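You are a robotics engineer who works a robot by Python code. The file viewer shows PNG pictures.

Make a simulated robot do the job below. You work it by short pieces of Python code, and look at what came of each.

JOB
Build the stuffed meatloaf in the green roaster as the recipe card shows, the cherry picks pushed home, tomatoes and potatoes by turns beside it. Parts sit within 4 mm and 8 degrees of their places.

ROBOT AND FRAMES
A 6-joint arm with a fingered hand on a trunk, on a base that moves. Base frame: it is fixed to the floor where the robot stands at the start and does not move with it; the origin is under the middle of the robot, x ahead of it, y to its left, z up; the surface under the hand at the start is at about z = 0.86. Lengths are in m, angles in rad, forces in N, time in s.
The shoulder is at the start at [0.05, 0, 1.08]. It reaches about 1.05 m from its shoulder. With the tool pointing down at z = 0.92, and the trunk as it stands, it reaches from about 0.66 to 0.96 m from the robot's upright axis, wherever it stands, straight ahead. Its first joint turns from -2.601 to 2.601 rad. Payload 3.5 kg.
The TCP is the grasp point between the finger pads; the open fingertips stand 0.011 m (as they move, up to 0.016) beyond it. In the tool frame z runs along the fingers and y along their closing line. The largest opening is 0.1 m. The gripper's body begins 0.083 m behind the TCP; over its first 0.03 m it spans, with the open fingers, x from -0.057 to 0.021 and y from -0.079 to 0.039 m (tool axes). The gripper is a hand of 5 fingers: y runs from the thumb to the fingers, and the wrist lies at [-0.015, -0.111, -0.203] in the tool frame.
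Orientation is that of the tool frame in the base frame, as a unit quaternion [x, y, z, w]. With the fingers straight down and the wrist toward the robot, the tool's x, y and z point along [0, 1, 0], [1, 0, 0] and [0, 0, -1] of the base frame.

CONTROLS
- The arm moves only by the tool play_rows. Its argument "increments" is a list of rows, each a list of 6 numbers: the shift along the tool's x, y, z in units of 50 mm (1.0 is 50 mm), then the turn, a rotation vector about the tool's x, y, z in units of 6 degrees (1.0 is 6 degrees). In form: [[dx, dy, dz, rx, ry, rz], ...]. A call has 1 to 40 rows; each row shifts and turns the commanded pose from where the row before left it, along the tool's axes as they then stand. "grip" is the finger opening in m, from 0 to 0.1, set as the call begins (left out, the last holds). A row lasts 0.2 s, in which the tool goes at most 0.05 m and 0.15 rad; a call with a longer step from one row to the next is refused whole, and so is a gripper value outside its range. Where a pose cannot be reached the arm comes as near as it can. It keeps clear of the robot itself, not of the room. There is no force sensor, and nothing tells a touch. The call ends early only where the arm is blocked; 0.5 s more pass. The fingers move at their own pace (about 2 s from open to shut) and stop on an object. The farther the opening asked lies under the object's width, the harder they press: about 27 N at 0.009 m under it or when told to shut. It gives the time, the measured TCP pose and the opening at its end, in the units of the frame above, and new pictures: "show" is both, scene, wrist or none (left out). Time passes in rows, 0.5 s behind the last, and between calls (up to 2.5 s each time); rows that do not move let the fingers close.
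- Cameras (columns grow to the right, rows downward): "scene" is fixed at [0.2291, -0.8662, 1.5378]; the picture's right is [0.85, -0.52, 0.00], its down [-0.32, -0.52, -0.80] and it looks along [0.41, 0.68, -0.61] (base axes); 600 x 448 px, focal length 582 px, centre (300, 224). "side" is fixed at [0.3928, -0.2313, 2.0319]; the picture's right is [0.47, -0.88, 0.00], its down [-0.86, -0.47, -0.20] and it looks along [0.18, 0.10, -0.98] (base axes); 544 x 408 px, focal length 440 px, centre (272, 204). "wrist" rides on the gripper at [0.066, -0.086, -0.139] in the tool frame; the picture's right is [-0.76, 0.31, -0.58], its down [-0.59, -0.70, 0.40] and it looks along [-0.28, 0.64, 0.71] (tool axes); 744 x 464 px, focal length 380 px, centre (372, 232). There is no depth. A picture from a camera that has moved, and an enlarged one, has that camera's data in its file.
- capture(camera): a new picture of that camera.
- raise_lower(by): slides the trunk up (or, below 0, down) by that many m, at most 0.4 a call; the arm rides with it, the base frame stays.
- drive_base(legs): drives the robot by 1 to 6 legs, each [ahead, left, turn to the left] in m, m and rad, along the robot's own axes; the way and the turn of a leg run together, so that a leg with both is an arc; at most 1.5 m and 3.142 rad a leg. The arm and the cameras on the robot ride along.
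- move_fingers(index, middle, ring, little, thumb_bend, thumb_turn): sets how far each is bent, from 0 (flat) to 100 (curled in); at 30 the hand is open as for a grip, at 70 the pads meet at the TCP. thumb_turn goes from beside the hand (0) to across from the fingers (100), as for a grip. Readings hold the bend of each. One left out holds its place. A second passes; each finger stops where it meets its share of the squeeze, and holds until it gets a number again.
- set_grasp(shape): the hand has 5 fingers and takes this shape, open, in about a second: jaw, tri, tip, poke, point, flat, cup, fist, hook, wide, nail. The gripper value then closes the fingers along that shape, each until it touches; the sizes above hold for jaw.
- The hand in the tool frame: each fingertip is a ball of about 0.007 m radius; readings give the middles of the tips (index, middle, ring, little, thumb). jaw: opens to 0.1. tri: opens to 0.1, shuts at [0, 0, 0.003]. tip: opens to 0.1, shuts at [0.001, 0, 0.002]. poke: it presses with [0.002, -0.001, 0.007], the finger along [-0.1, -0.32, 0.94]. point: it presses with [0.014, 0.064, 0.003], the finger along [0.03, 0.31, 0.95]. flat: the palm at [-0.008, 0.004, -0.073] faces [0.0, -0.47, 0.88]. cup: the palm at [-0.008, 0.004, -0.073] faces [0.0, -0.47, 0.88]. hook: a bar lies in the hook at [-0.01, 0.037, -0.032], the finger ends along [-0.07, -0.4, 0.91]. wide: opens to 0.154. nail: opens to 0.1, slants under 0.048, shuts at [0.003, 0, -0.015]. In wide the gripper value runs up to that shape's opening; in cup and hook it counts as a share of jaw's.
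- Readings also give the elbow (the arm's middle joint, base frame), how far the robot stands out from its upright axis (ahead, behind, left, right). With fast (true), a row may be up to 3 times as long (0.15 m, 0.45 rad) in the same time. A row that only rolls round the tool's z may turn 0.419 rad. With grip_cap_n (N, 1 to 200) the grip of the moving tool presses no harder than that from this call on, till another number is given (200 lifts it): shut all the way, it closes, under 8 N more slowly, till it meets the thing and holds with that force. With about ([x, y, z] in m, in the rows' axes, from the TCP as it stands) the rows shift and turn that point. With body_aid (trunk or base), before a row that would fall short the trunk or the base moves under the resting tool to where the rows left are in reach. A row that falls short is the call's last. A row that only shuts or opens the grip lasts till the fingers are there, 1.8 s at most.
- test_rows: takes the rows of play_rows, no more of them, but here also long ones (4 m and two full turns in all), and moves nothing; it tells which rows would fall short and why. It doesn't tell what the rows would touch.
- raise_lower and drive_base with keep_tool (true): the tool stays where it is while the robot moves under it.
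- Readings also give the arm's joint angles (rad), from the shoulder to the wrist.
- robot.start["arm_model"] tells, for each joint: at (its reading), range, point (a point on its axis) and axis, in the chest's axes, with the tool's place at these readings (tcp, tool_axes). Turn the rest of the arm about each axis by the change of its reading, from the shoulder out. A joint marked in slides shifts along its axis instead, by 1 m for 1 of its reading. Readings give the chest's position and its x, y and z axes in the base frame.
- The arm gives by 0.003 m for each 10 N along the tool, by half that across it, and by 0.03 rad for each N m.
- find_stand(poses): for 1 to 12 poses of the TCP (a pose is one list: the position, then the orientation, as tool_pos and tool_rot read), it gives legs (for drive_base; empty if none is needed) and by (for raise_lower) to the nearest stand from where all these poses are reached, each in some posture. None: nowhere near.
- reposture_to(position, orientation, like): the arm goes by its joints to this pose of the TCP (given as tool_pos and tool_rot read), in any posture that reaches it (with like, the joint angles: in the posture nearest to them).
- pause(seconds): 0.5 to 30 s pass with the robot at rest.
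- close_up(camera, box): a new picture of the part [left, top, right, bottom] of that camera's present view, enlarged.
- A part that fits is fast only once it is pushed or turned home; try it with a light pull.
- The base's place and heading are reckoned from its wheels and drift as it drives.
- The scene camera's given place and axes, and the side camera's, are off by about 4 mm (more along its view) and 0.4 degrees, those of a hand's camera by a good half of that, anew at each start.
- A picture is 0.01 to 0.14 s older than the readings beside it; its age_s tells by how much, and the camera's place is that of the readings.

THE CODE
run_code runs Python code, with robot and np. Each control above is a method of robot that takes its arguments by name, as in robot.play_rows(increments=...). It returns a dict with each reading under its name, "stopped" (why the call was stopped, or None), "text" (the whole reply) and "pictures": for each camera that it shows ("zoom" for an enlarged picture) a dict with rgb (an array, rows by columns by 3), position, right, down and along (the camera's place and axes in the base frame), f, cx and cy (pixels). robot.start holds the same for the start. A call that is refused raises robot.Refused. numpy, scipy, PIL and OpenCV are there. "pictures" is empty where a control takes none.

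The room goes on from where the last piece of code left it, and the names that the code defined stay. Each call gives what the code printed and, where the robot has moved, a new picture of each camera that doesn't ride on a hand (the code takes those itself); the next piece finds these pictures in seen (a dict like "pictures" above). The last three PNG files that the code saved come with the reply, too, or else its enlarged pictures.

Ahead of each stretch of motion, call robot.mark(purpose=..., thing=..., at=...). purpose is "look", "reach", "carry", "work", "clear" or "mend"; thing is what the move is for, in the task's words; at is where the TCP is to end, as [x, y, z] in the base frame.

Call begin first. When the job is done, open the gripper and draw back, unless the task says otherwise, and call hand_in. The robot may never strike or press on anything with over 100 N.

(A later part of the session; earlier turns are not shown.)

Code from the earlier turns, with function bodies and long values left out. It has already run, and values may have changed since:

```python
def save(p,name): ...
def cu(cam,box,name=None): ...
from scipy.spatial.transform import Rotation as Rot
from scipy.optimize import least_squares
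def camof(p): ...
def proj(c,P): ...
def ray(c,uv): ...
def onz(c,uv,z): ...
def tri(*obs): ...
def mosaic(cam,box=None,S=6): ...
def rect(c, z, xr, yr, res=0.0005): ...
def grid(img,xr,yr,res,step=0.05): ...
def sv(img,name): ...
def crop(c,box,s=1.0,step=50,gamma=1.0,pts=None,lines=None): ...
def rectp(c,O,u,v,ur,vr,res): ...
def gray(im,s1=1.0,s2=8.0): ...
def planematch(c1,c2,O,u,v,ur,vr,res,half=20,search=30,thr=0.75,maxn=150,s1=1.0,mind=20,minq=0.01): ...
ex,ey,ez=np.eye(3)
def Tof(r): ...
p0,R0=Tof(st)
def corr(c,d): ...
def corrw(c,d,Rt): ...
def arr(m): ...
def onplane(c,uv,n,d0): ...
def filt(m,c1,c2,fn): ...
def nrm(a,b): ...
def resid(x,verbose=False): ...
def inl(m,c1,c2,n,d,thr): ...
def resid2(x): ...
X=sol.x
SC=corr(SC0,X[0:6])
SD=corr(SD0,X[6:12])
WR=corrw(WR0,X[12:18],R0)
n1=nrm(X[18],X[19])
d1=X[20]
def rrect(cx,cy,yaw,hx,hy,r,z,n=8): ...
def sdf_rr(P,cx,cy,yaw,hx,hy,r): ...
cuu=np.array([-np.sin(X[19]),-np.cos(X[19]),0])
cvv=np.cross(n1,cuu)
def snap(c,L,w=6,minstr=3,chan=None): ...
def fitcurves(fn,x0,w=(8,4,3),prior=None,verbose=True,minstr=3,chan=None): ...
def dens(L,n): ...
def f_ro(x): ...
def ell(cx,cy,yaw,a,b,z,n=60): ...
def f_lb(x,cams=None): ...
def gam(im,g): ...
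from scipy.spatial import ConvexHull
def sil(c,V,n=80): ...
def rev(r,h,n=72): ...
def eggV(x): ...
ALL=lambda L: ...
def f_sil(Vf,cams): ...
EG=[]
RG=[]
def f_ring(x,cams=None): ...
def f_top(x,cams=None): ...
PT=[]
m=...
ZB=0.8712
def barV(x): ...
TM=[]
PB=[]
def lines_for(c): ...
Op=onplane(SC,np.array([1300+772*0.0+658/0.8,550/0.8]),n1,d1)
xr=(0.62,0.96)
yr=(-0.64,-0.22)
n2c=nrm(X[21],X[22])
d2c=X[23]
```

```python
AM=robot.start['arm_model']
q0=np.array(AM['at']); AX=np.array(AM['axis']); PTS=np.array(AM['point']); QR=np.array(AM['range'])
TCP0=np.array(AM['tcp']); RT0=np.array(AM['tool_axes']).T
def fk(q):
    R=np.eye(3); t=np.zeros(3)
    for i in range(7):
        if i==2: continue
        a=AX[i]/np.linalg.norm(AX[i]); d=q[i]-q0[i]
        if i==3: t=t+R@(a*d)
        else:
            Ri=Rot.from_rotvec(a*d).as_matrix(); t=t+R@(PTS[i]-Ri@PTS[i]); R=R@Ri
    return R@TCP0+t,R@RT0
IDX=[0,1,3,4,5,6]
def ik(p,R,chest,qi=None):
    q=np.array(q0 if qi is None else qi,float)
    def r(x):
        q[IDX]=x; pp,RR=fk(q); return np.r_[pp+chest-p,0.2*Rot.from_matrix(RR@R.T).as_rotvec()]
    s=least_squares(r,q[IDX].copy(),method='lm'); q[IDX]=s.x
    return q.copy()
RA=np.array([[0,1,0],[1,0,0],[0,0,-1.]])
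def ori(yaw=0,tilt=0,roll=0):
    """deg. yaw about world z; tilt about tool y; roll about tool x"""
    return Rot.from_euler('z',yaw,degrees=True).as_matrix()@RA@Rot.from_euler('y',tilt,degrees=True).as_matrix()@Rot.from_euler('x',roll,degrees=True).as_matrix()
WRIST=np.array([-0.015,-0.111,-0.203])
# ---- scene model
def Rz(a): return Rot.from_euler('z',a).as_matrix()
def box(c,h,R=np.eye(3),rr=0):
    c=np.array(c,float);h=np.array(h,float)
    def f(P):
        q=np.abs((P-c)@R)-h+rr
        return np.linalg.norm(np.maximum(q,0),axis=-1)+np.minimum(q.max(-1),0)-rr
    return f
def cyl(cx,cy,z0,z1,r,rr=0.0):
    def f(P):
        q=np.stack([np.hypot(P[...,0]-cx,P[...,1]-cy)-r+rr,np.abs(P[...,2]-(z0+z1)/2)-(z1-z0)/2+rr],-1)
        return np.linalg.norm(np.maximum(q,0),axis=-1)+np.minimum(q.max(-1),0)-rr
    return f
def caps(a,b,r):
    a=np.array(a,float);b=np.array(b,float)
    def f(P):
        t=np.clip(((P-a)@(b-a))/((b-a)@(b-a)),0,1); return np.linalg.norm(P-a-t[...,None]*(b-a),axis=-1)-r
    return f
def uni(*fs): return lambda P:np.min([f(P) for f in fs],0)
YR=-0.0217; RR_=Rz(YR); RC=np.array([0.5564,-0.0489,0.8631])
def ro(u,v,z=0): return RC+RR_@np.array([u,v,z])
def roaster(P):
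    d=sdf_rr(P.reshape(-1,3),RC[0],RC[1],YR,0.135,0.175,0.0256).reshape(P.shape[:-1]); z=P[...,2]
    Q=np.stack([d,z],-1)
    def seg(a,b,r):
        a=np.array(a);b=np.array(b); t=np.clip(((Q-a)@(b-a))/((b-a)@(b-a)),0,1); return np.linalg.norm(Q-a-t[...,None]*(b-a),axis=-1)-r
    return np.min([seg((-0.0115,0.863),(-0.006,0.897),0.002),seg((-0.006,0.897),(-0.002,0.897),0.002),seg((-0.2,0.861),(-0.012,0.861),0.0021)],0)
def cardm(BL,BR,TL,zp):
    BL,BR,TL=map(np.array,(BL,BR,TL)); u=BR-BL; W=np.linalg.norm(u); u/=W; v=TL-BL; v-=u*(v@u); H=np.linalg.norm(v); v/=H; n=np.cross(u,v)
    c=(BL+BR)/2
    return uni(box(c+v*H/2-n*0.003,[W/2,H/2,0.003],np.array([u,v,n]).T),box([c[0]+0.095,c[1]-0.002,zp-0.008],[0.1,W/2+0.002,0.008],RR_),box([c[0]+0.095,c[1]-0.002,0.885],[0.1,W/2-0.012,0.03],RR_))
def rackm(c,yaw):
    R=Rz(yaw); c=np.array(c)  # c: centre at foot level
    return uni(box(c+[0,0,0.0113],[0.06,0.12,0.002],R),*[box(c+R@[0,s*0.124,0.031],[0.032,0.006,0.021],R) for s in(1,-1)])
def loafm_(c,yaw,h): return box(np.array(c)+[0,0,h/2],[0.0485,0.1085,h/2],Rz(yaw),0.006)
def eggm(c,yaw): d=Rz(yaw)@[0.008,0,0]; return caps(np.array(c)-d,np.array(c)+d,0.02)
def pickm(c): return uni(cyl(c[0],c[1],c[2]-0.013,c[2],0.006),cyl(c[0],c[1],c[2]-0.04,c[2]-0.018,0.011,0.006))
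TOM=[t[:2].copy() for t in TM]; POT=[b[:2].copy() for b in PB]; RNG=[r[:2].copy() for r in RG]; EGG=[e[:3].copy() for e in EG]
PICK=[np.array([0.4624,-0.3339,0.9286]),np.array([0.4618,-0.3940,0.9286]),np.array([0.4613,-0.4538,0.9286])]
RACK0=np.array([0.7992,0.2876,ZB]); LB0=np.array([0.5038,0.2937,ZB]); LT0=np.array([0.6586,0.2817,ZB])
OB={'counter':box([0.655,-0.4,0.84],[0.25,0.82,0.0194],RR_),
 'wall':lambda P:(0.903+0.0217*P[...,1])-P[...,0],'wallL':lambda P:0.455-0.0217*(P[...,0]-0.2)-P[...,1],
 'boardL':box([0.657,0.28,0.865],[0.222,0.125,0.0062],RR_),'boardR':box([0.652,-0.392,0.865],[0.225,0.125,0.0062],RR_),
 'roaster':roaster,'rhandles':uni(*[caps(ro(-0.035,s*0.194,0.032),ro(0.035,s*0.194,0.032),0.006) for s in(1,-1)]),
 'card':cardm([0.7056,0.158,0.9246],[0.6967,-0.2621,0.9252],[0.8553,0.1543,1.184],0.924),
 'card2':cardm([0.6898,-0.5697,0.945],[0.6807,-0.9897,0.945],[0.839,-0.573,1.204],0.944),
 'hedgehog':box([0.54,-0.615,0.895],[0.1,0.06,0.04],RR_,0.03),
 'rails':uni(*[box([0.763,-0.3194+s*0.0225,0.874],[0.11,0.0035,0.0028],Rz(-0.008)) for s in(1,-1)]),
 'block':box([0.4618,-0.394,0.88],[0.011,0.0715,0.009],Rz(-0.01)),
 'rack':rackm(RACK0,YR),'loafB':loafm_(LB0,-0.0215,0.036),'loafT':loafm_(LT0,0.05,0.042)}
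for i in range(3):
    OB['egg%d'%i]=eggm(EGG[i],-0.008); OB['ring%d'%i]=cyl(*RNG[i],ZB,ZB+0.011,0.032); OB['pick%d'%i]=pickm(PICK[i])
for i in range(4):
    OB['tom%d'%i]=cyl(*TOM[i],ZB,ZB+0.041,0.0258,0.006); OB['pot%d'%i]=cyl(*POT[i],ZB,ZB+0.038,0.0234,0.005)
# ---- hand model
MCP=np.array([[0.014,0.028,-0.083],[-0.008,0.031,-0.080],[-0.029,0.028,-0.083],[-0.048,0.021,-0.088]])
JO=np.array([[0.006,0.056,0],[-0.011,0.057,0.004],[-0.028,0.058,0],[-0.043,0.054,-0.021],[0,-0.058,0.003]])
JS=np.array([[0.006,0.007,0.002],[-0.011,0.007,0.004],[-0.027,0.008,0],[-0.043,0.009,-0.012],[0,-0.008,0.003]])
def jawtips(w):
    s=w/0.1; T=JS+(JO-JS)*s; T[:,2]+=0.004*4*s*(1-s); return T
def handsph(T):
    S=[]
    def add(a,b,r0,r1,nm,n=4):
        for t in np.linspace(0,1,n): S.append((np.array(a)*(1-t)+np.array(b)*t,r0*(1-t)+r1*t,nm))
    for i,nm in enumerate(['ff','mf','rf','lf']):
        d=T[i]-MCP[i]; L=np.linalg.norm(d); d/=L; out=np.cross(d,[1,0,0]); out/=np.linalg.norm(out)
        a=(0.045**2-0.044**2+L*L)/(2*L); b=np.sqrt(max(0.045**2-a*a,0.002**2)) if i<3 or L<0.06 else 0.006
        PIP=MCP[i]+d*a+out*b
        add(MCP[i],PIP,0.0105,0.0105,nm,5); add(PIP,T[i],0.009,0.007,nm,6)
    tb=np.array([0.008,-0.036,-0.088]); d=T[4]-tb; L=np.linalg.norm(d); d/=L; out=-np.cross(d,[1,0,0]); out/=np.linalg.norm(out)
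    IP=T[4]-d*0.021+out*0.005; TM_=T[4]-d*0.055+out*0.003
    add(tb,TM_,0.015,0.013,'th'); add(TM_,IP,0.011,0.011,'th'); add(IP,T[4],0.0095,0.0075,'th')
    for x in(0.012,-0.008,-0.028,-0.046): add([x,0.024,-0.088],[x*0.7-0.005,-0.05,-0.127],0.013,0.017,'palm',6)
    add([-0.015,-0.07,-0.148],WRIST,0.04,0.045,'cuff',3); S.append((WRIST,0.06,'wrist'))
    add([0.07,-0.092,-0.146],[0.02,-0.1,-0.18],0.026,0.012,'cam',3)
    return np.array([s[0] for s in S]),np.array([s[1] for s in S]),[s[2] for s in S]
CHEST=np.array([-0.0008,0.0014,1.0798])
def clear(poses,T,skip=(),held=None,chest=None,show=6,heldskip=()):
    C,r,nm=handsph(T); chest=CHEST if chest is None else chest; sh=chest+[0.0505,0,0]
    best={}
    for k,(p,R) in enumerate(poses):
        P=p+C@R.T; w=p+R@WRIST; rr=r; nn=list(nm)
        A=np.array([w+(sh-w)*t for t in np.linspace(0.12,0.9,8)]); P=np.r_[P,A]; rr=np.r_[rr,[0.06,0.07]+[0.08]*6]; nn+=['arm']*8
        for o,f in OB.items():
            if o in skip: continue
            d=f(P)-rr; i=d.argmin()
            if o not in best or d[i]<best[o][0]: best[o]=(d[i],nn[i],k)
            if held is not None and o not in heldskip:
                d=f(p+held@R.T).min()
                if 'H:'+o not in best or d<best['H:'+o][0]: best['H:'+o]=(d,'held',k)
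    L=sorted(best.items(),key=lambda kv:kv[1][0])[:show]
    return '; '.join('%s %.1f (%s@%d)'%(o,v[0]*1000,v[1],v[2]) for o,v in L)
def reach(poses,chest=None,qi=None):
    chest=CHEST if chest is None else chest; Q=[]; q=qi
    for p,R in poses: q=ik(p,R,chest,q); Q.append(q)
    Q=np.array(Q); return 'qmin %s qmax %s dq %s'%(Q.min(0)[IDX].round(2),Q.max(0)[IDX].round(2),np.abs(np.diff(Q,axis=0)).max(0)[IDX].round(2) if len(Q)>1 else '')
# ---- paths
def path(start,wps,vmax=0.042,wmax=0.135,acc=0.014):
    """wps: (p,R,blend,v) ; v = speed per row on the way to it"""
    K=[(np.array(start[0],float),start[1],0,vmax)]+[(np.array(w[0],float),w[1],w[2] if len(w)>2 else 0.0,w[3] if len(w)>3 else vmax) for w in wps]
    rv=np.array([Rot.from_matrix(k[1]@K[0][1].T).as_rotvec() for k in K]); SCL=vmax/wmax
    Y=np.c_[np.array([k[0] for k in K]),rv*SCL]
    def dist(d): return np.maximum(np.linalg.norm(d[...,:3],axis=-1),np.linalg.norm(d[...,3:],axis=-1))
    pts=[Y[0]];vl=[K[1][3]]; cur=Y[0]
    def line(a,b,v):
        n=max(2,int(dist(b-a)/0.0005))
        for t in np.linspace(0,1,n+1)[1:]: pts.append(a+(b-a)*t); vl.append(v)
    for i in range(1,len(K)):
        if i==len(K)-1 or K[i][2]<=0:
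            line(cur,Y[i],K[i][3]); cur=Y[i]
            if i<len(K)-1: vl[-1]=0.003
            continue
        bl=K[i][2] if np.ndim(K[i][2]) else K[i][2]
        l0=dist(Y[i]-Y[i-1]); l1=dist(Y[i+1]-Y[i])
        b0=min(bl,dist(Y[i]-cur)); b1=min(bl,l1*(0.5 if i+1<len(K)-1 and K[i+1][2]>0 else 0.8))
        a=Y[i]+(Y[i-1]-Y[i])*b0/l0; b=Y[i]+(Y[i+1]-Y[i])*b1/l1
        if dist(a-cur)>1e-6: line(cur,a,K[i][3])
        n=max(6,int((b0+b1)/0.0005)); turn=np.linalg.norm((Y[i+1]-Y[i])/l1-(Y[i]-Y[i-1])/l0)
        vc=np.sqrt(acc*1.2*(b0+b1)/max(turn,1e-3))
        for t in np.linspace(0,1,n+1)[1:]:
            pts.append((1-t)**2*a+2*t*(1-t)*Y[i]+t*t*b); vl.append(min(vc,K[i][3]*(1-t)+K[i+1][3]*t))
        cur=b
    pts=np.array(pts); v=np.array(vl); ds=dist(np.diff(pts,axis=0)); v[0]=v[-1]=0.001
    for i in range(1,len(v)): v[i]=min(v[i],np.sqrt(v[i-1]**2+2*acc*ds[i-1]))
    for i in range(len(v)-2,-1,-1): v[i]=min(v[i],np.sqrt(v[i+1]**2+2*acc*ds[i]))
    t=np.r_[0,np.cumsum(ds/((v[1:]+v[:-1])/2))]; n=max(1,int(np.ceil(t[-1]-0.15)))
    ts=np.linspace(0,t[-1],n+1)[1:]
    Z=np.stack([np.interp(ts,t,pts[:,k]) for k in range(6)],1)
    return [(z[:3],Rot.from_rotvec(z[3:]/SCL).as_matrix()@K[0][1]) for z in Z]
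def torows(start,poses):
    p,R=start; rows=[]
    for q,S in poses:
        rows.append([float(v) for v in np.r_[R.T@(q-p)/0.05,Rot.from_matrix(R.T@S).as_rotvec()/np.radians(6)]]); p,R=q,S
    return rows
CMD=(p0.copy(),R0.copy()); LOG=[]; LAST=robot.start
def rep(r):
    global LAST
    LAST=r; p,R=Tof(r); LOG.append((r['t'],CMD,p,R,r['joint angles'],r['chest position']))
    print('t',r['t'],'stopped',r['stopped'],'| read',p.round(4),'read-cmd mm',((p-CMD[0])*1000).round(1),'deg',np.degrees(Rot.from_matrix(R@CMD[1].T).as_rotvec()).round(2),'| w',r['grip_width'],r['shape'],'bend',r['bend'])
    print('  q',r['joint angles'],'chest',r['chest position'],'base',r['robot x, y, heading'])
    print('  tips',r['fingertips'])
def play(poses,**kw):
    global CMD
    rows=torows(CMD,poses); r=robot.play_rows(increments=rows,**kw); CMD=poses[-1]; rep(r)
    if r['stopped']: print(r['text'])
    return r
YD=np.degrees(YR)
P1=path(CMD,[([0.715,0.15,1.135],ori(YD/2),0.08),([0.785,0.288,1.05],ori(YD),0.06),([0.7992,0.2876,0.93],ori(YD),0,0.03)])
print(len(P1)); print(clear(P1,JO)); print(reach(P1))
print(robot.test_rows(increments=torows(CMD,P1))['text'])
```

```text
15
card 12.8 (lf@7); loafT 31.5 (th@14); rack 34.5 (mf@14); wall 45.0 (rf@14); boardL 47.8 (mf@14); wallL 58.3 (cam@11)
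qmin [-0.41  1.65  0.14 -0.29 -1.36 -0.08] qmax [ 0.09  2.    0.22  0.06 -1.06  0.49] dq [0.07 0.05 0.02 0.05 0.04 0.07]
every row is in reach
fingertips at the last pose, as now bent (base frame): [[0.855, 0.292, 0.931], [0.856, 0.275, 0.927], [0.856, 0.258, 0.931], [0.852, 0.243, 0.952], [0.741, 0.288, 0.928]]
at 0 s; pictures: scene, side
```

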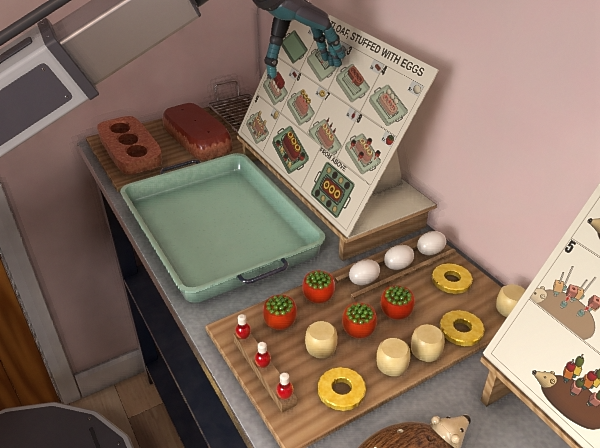

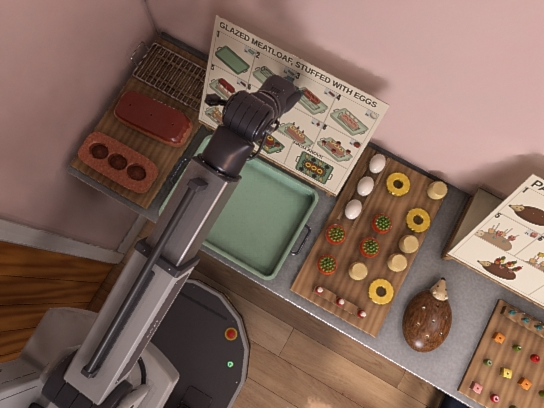

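```python
P1=path(CMD,[([0.71,0.215,1.125],ori(YD/2),0.07),([0.788,0.288,1.03],ori(YD),0.05),([0.7992,0.2876,0.93],ori(YD),0,0.03)])
print(len(P1),clear(P1,JO))
robot.mark(purpose='reach',thing='rack',at=[0.799,0.288,0.881])
r=play(P1)
r=robot.set_grasp(shape='wide'); rep(r)
W1=camof(robot.capture(camera='wrist')['pictures']['wrist']); sv(W1['rgb'],'a.png')
pr,Rr=Tof(r); print((W1['pos']-pr)@Rr,(W1['pos']-CMD[0])@CMD[1])
```

```text
15 card 14.5 (mf@0); loafT 31.5 (th@14); rack 34.5 (mf@14); wall 45.0 (rf@14); boardL 47.8 (mf@14); wallL 58.3 (cam@12)
t 4.1 stopped None | read [0.7996 0.2872 0.9301] read-cmd mm [ 0.4 -0.4  0.1] deg [ 0.08 -0.08 -0.05] | w 0.0998 jaw bend [30.0, 30.0, 30.0, 30.0, 30.0, 98.0]
  q [-0.405, 1.648, 0.0, 0.216, -0.29, -1.063, 0.492] chest [-0.0009, 0.0005, 1.0792] base [-0.0022, 0.0019, 0.001]
  tips [[0.0063, 0.0556, -0.0001], [-0.0112, 0.0575, 0.0043], [-0.0285, 0.0568, 0.0004], [-0.043, 0.053, -0.0212], [0.0006, -0.0579, 0.003]]
t 5.0 stopped None | read [0.7996 0.2868 0.9299] read-cmd mm [ 0.4 -0.8 -0.1] deg [ 0.08 -0.08 -0.05] | w 0.1524 wide bend [11.0, 16.0, 13.0, 0.0, 0.0, 100.0]
  q [-0.405, 1.648, 0.0, 0.216, -0.288, -1.063, 0.492] chest [-0.0009, 0.0005, 1.0792] base [-0.0022, 0.0019, 0.001]
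  tips [[0.0058, 0.0813, -0.0201], [-0.0103, 0.0792, -0.014], [-0.0284, 0.0811, -0.0163], [-0.0455, 0.0758, -0.0412], [-0.0013, -0.0846, -0.013]]
[ 0.06651626 -0.0882276  -0.13992851] [ 0.06560721 -0.08794427 -0.1398    ]
at 5 s; pictures: scene, side, a.png
```

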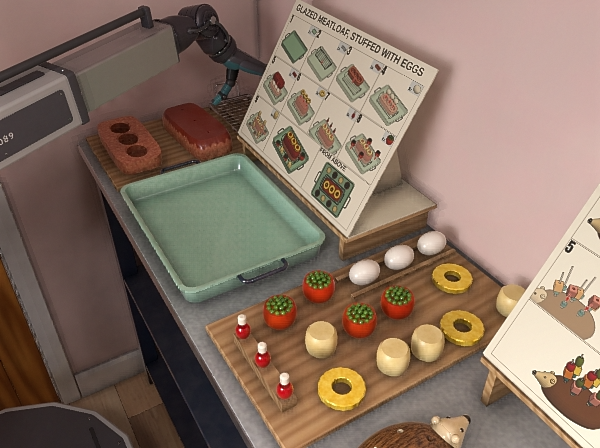

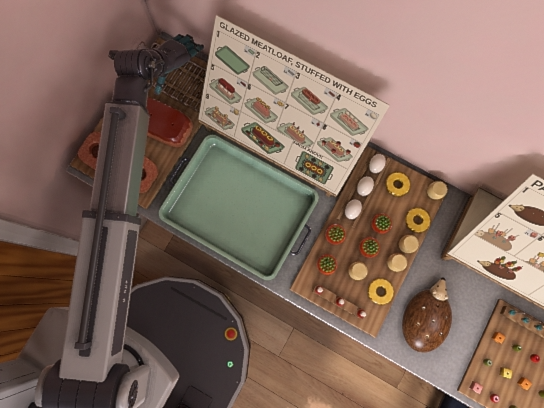

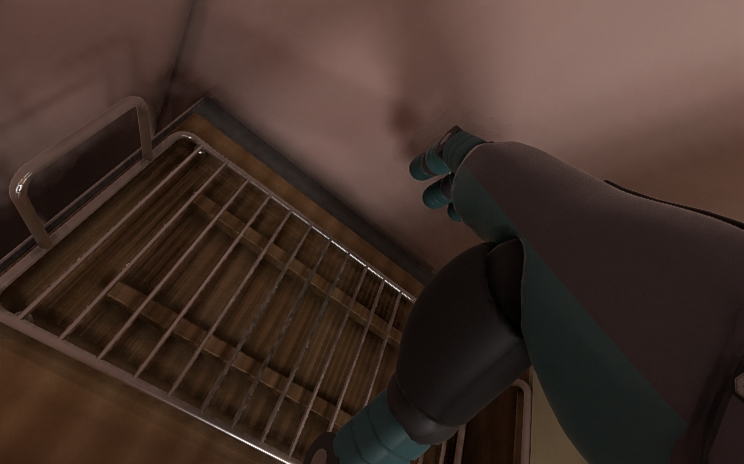

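```python
CAM_T=(WR['pos']-p0-X[27:30])@R0; CAM_R=WR['R']@R0
def wcam(c,pose):
    c=dict(c); c['pos']=pose[0]+pose[1]@CAM_T; c['R']=CAM_R@pose[1].T; return c
def fixcam(cam,box=None,S=6):
    c=mosaic(cam,box,S); ref=SC if cam=='scene' else SD
    c['pos']=ref['pos']; c['R']=ref['R']; return c
def racklines(c,yaw,R=None):
    R=Rz(yaw) if R is None else R; c=np.array(c)
    L=[rrect(0,0,0,0.058,0.118,0.008,0.0113)]
    L+=[np.array([[-0.058,k*0.015,0.012],[0.058,k*0.015,0.012]]) for k in range(-7,8)]
    L+=[np.array([[-0.03,s*0.118,0.0113],[-0.03,s*0.127,0.049],[0.03,s*0.127,0.049],[0.03,s*0.118,0.0113]]) for s in(1,-1)]
    return [c+l@R.T for l in L]
W1=wcam(mosaic('wrist',S=2),CMD)
tp=CMD[0]+np.array(LAST['fingertips'])@CMD[1].T
sv(crop(W1,[0,0,1488,928],1,step=100,gamma=0.55,lines=racklines(RACK0,YR),pts=tp),'a.png')
SD1=fixcam('side'); SC1=fixcam('scene')
sv(crop(SC1,[1100,150,1700,750],1.8,step=50,gamma=0.6,pts=tp),'b.png')
sv(crop(SD1,[700,130,1300,650],2,step=50,gamma=0.6,pts=tp),'c.png')
```

```text
at 5 s; pictures: a.png, b.png, c.png
```

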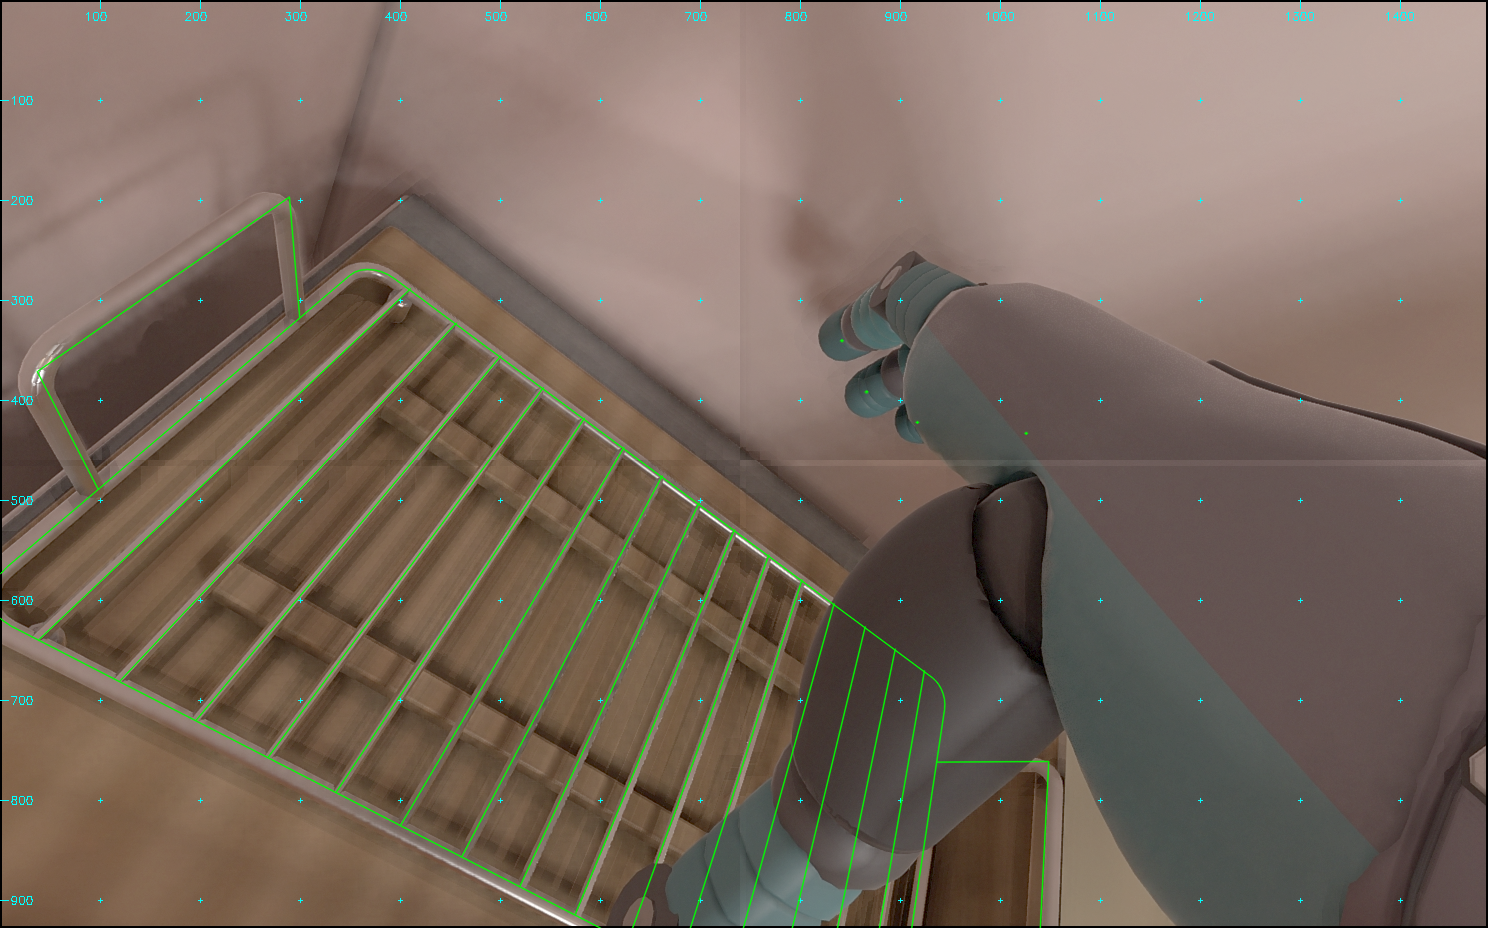

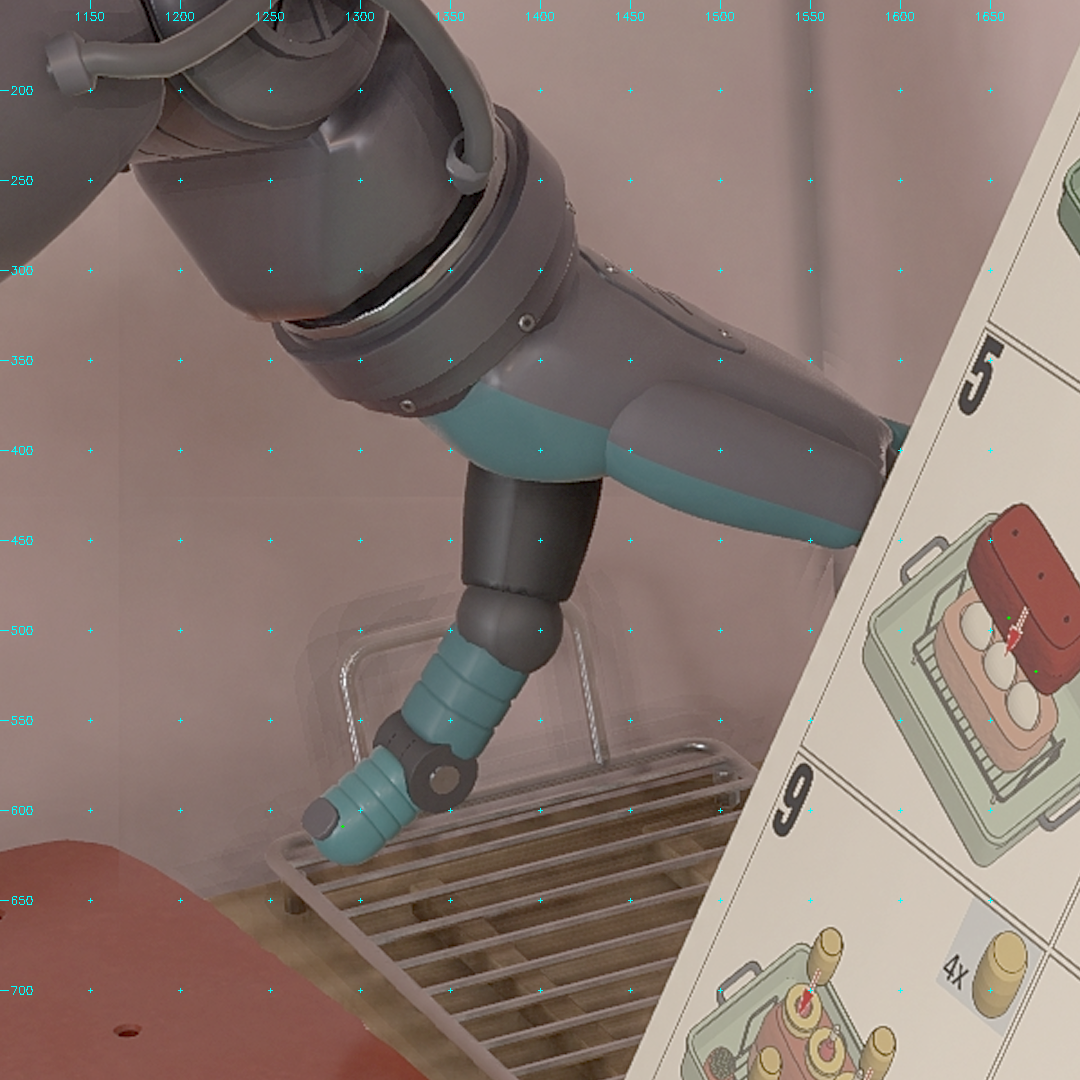

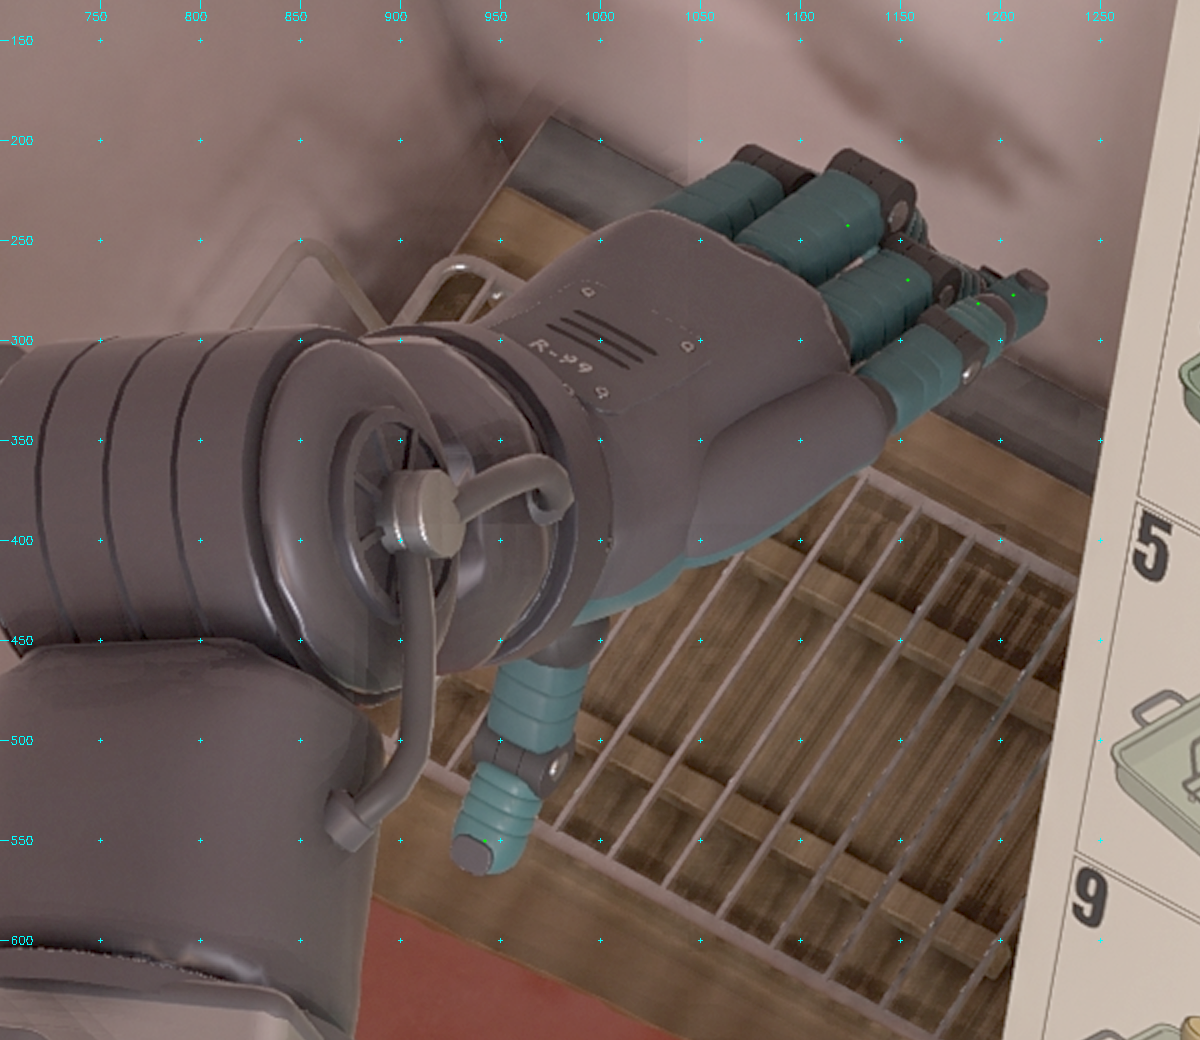

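```python
WO=np.array(LAST['fingertips'])
def widetips(w):
    if w<=0.1: return jawtips(w)
    s=(w-0.1)/0.0524; T=JO+(WO-JO)*s; T[:,2]+=0.002*4*s*(1-s); return T
G=np.array([0.8000,0.2886,0.8800])
P2=path(CMD,[(G,ori(YD),0,0.014)])
print(len(P2),clear(P2,widetips(0.134)))
r=play(P2,grip=0.134)
W1=wcam(mosaic('wrist',S=2),CMD)
tp=CMD[0]+np.array(LAST['fingertips'])@CMD[1].T; print(tp.round(4))
sv(crop(W1,[0,0,1488,928],1,step=100,gamma=0.55,lines=racklines(RACK0,YR),pts=tp),'a.png')
c=fixcam('scene',[190,60,290,134]); sv(crop(c,[0,0,600,444],2,gamma=0.6,pts=tp),'b.png')
```

```text
5 rack 5.3 (mf@4); boardL 6.9 (th@4); loafT 10.1 (th@2); counter 18.7 (th@4); wall 29.3 (rf@4); wallL 57.4 (cam@4)
t 6.4 stopped None | read [0.8019 0.29   0.8812] read-cmd mm [1.9 1.4 1.2] deg [ 0.08 -0.08 -0.05] | w 0.133 wide bend [19.0, 20.0, 18.0, 8.0, 0.0, 100.0]
  q [-0.405, 1.578, 0.0, 0.216, -0.302, -0.997, 0.517] chest [-0.0008, 0.0005, 1.0792] base [-0.0022, 0.0019, 0.001]
  tips [[0.0065, 0.073, -0.0107], [-0.0108, 0.0739, -0.0065], [-0.0278, 0.0735, -0.011], [-0.0446, 0.0696, -0.0329], [-0.0002, -0.0762, -0.0058]]
[[0.8731 0.2935 0.8907]
 [0.8736 0.2762 0.8865]
 [0.8729 0.2592 0.891 ]
 [0.8686 0.2425 0.9129]
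 [0.7238 0.2901 0.8858]]
at 6 s; pictures: scene, side, a.png, b.png
```

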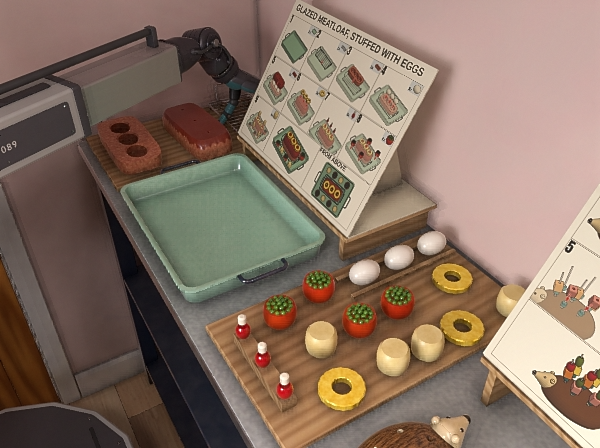

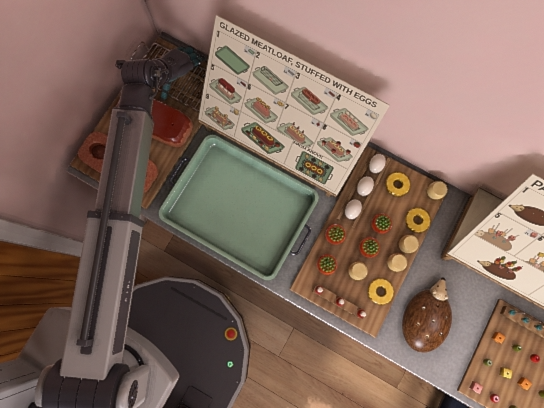

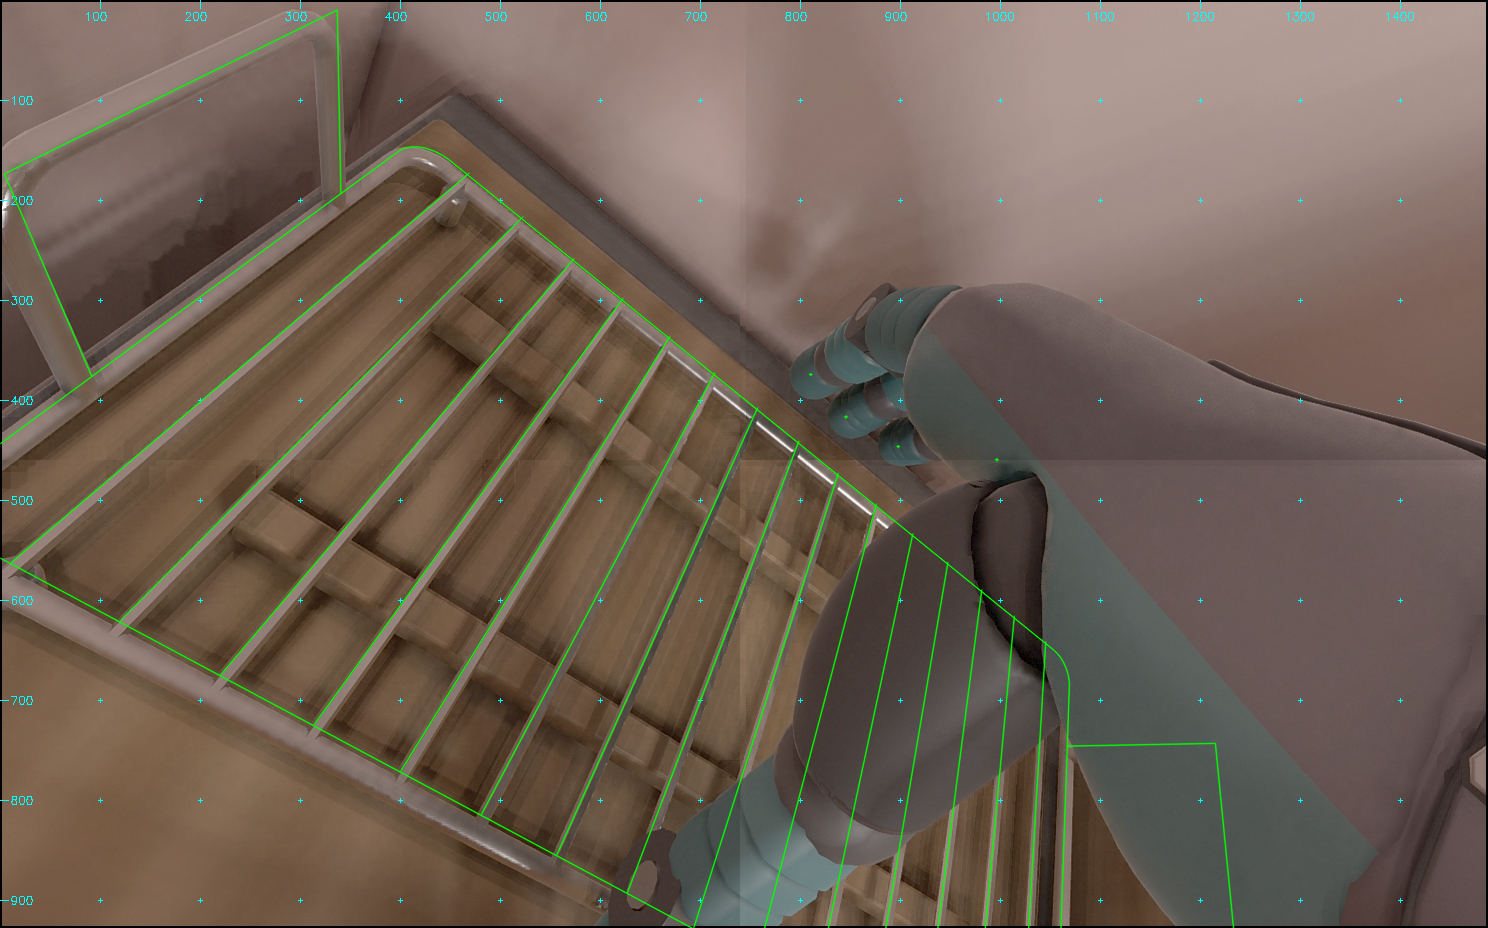

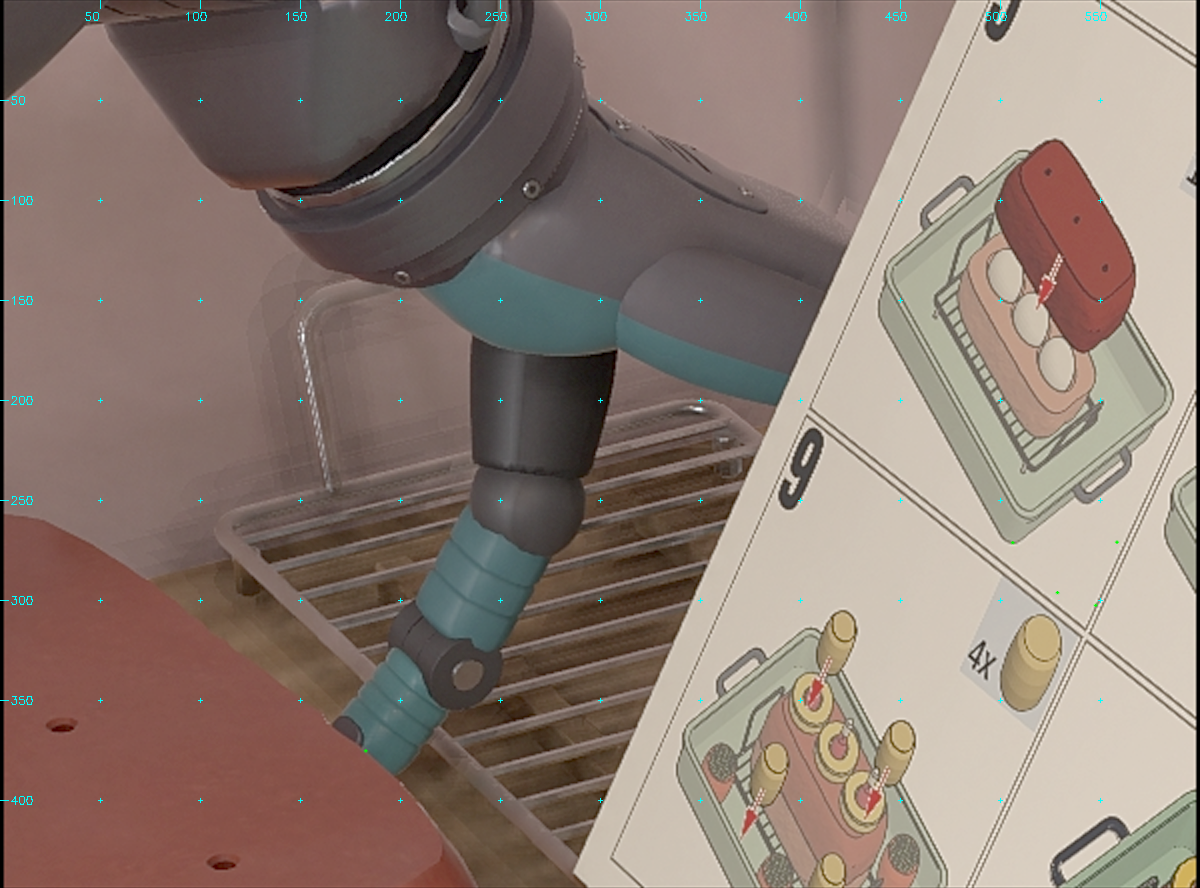

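```python
Z6=[[0,0,0,0,0,0]]
def grip(w,n=1,**kw):
    r=robot.play_rows(increments=Z6*n,grip=w,**kw); rep(r); return r
G=np.array([0.7990,0.2880,0.8782])
r=play([(G,ori(YD))])
r=grip(0.0,grip_cap_n=18)
W1=wcam(mosaic('wrist',S=2),Tof(LAST))
pr,Rr=Tof(LAST); tp=pr+np.array(LAST['fingertips'])@Rr.T; print(tp.round(4))
sv(crop(W1,[0,0,1488,928],1,step=100,gamma=0.55,lines=racklines(RACK0,YR),pts=tp),'a.png')
c=fixcam('scene',[190,60,290,134]); sv(crop(c,[0,0,600,444],2,gamma=0.6,pts=tp,lines=racklines(RACK0,YR)[:1]),'b.png')
```

```text
t 6.9 stopped None | read [0.7994 0.2869 0.8806] read-cmd mm [ 0.4 -1.1  2.4] deg [ 0.08 -0.08 -0.05] | w 0.133 wide bend [19.0, 20.0, 18.0, 8.0, 0.0, 100.0]
  q [-0.405, 1.576, 0.0, 0.215, -0.302, -0.995, 0.518] chest [-0.0009, 0.0005, 1.0792] base [-0.0022, 0.0019, 0.001]
  tips [[0.0065, 0.073, -0.0107], [-0.0108, 0.0739, -0.0065], [-0.0278, 0.0735, -0.011], [-0.0446, 0.0696, -0.0329], [-0.0002, -0.0762, -0.0058]]
t 8.0 stopped None | read [0.7996 0.2869 0.8806] read-cmd mm [ 0.6 -1.1  2.4] deg [ 0.08 -0.08 -0.05] | w 0.1207 wide bend [26.0, 28.0, 27.0, 28.0, 0.0, 100.0]
  q [-0.405, 1.576, 0.0, 0.215, -0.302, -0.995, 0.518] chest [-0.0008, 0.0005, 1.0792] base [-0.0022, 0.0019, 0.001]
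  tips [[0.0062, 0.0624, -0.0056], [-0.0104, 0.0613, 0.0019], [-0.0269, 0.0621, -0.003], [-0.0445, 0.0548, -0.0223], [-0.0006, -0.073, -0.0036]]
[[0.8621 0.2917 0.8863]
 [0.8607 0.2751 0.8788]
 [0.8611 0.2586 0.8836]
 [0.8533 0.2411 0.9029]
 [0.7266 0.2879 0.8841]]
at 8 s; pictures: scene, side, a.png, b.png
```

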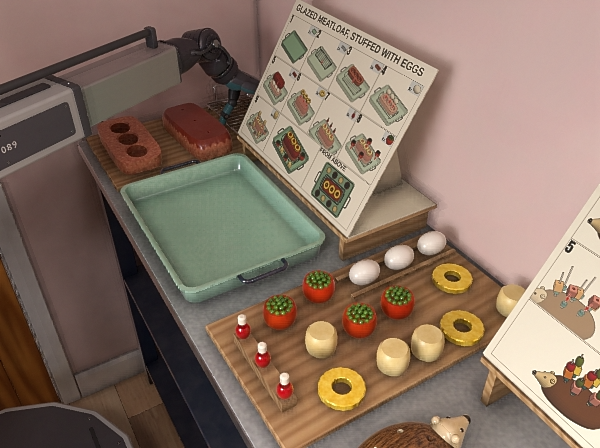

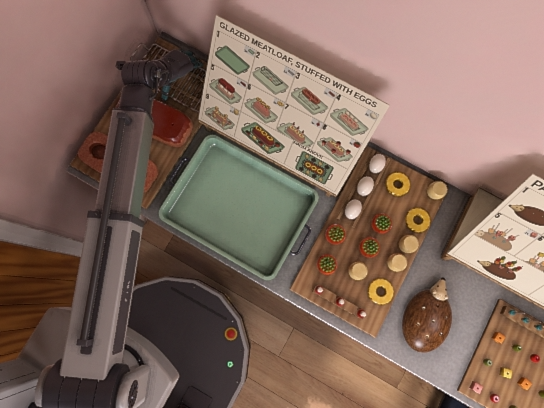

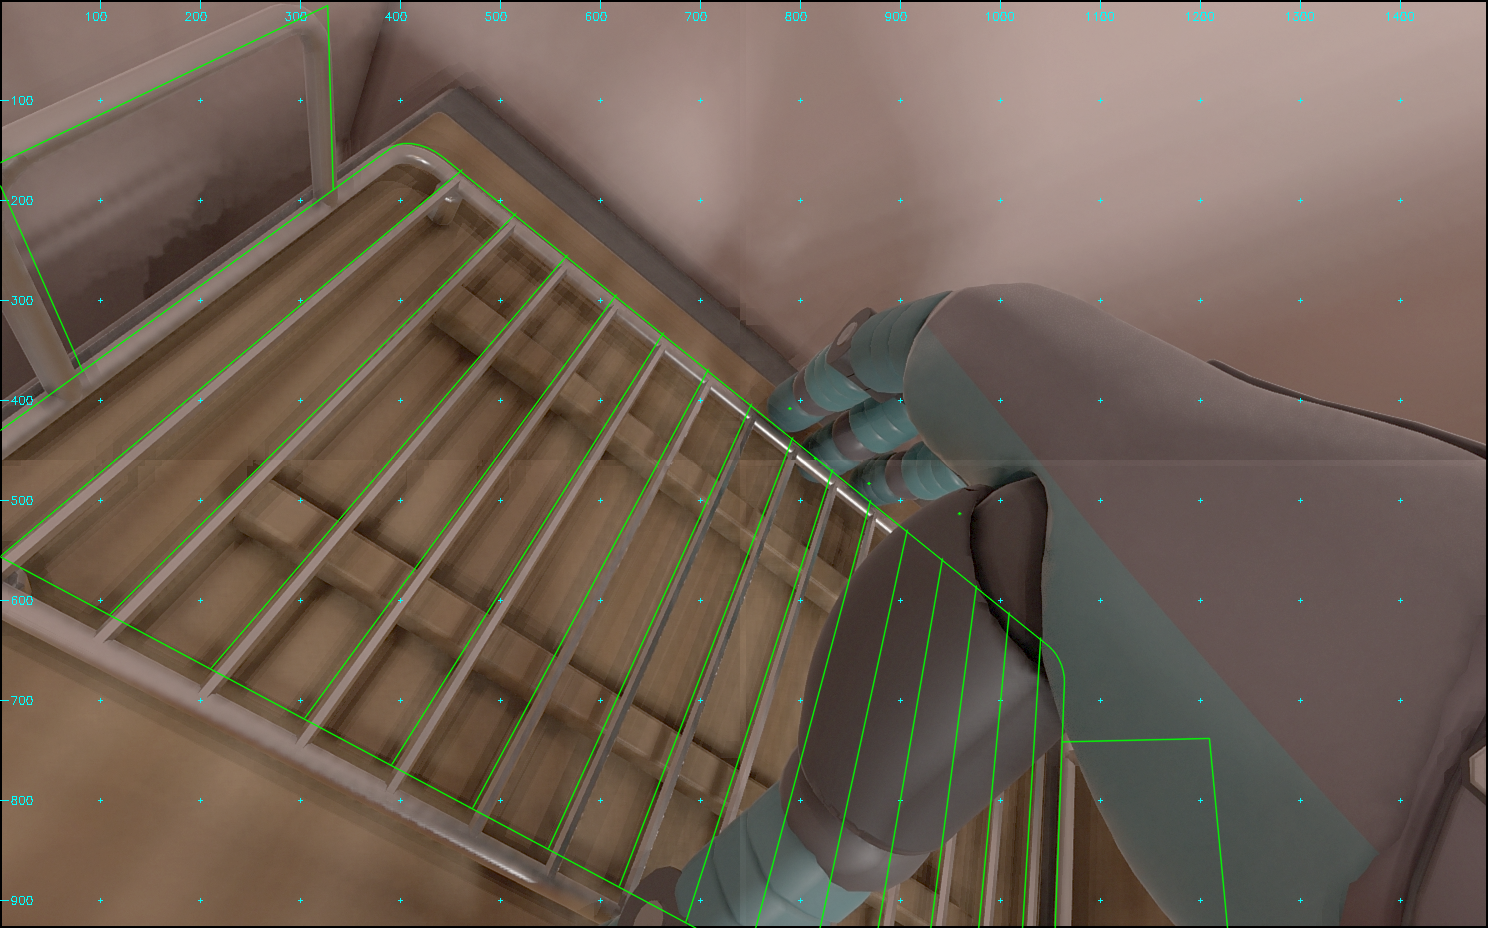

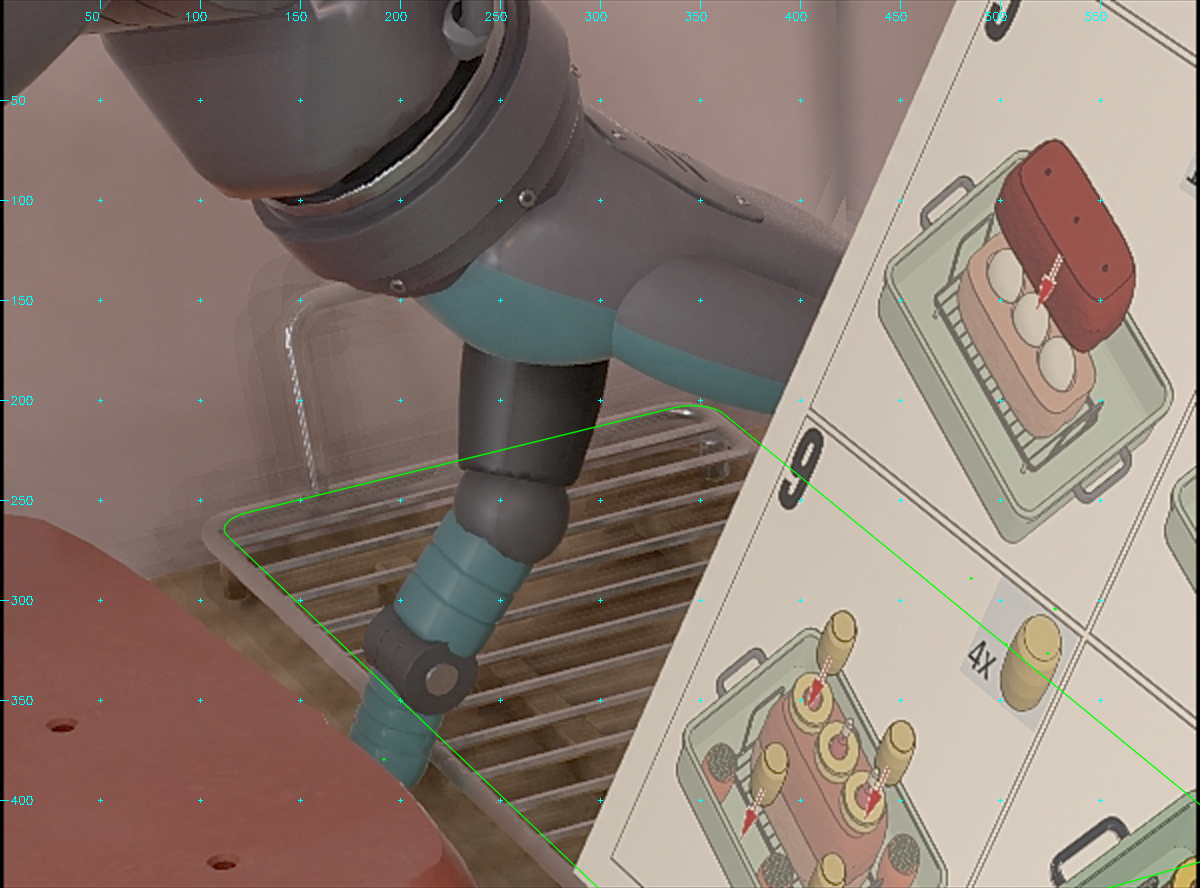

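```python
robot.mark(purpose='carry',thing='rack',at=[0.558,-0.049,0.871])
P3=path(CMD,[([0.799,0.292,0.888],ori(YD),0.006,0.008),([0.797,0.302,0.925],ori(YD),0,0.018)])
r=play(P3)
W1=wcam(mosaic('wrist',S=2),CMD)
pr,Rr=CMD; tp=pr+np.array(LAST['fingertips'])@Rr.T
RK=RACK0+[-0.003,0,0]+(CMD[0]-G)
sv(crop(W1,[0,0,1488,928],1,step=100,gamma=0.55,lines=racklines(RK,YR),pts=tp),'a.png')
c=fixcam('scene',[190,40,290,134]); sv(crop(c,[0,0,600,564],2,gamma=0.6,pts=tp,lines=racklines(RK,YR)[:1]),'b.png')
```

```text
t 9.3 stopped None | read [0.7956 0.3028 0.9269] read-cmd mm [-1.4  0.8  1.9] deg [ 0.08 -0.08 -0.05] | w 0.0828 wide bend [33.0, 39.0, 35.0, 38.0, 39.0, 99.0]
  q [-0.426, 1.642, 0.0, 0.22, -0.304, -1.065, 0.518] chest [-0.0009, 0.0005, 1.0792] base [-0.0022, 0.0019, 0.001]
  tips [[0.0052, 0.0525, 0.0017], [-0.0114, 0.0453, 0.0038], [-0.0265, 0.051, 0.0015], [-0.0435, 0.0476, -0.0171], [0.0, -0.0439, 0.0026]]
at 13 s; pictures: scene, side, a.png, b.png
```

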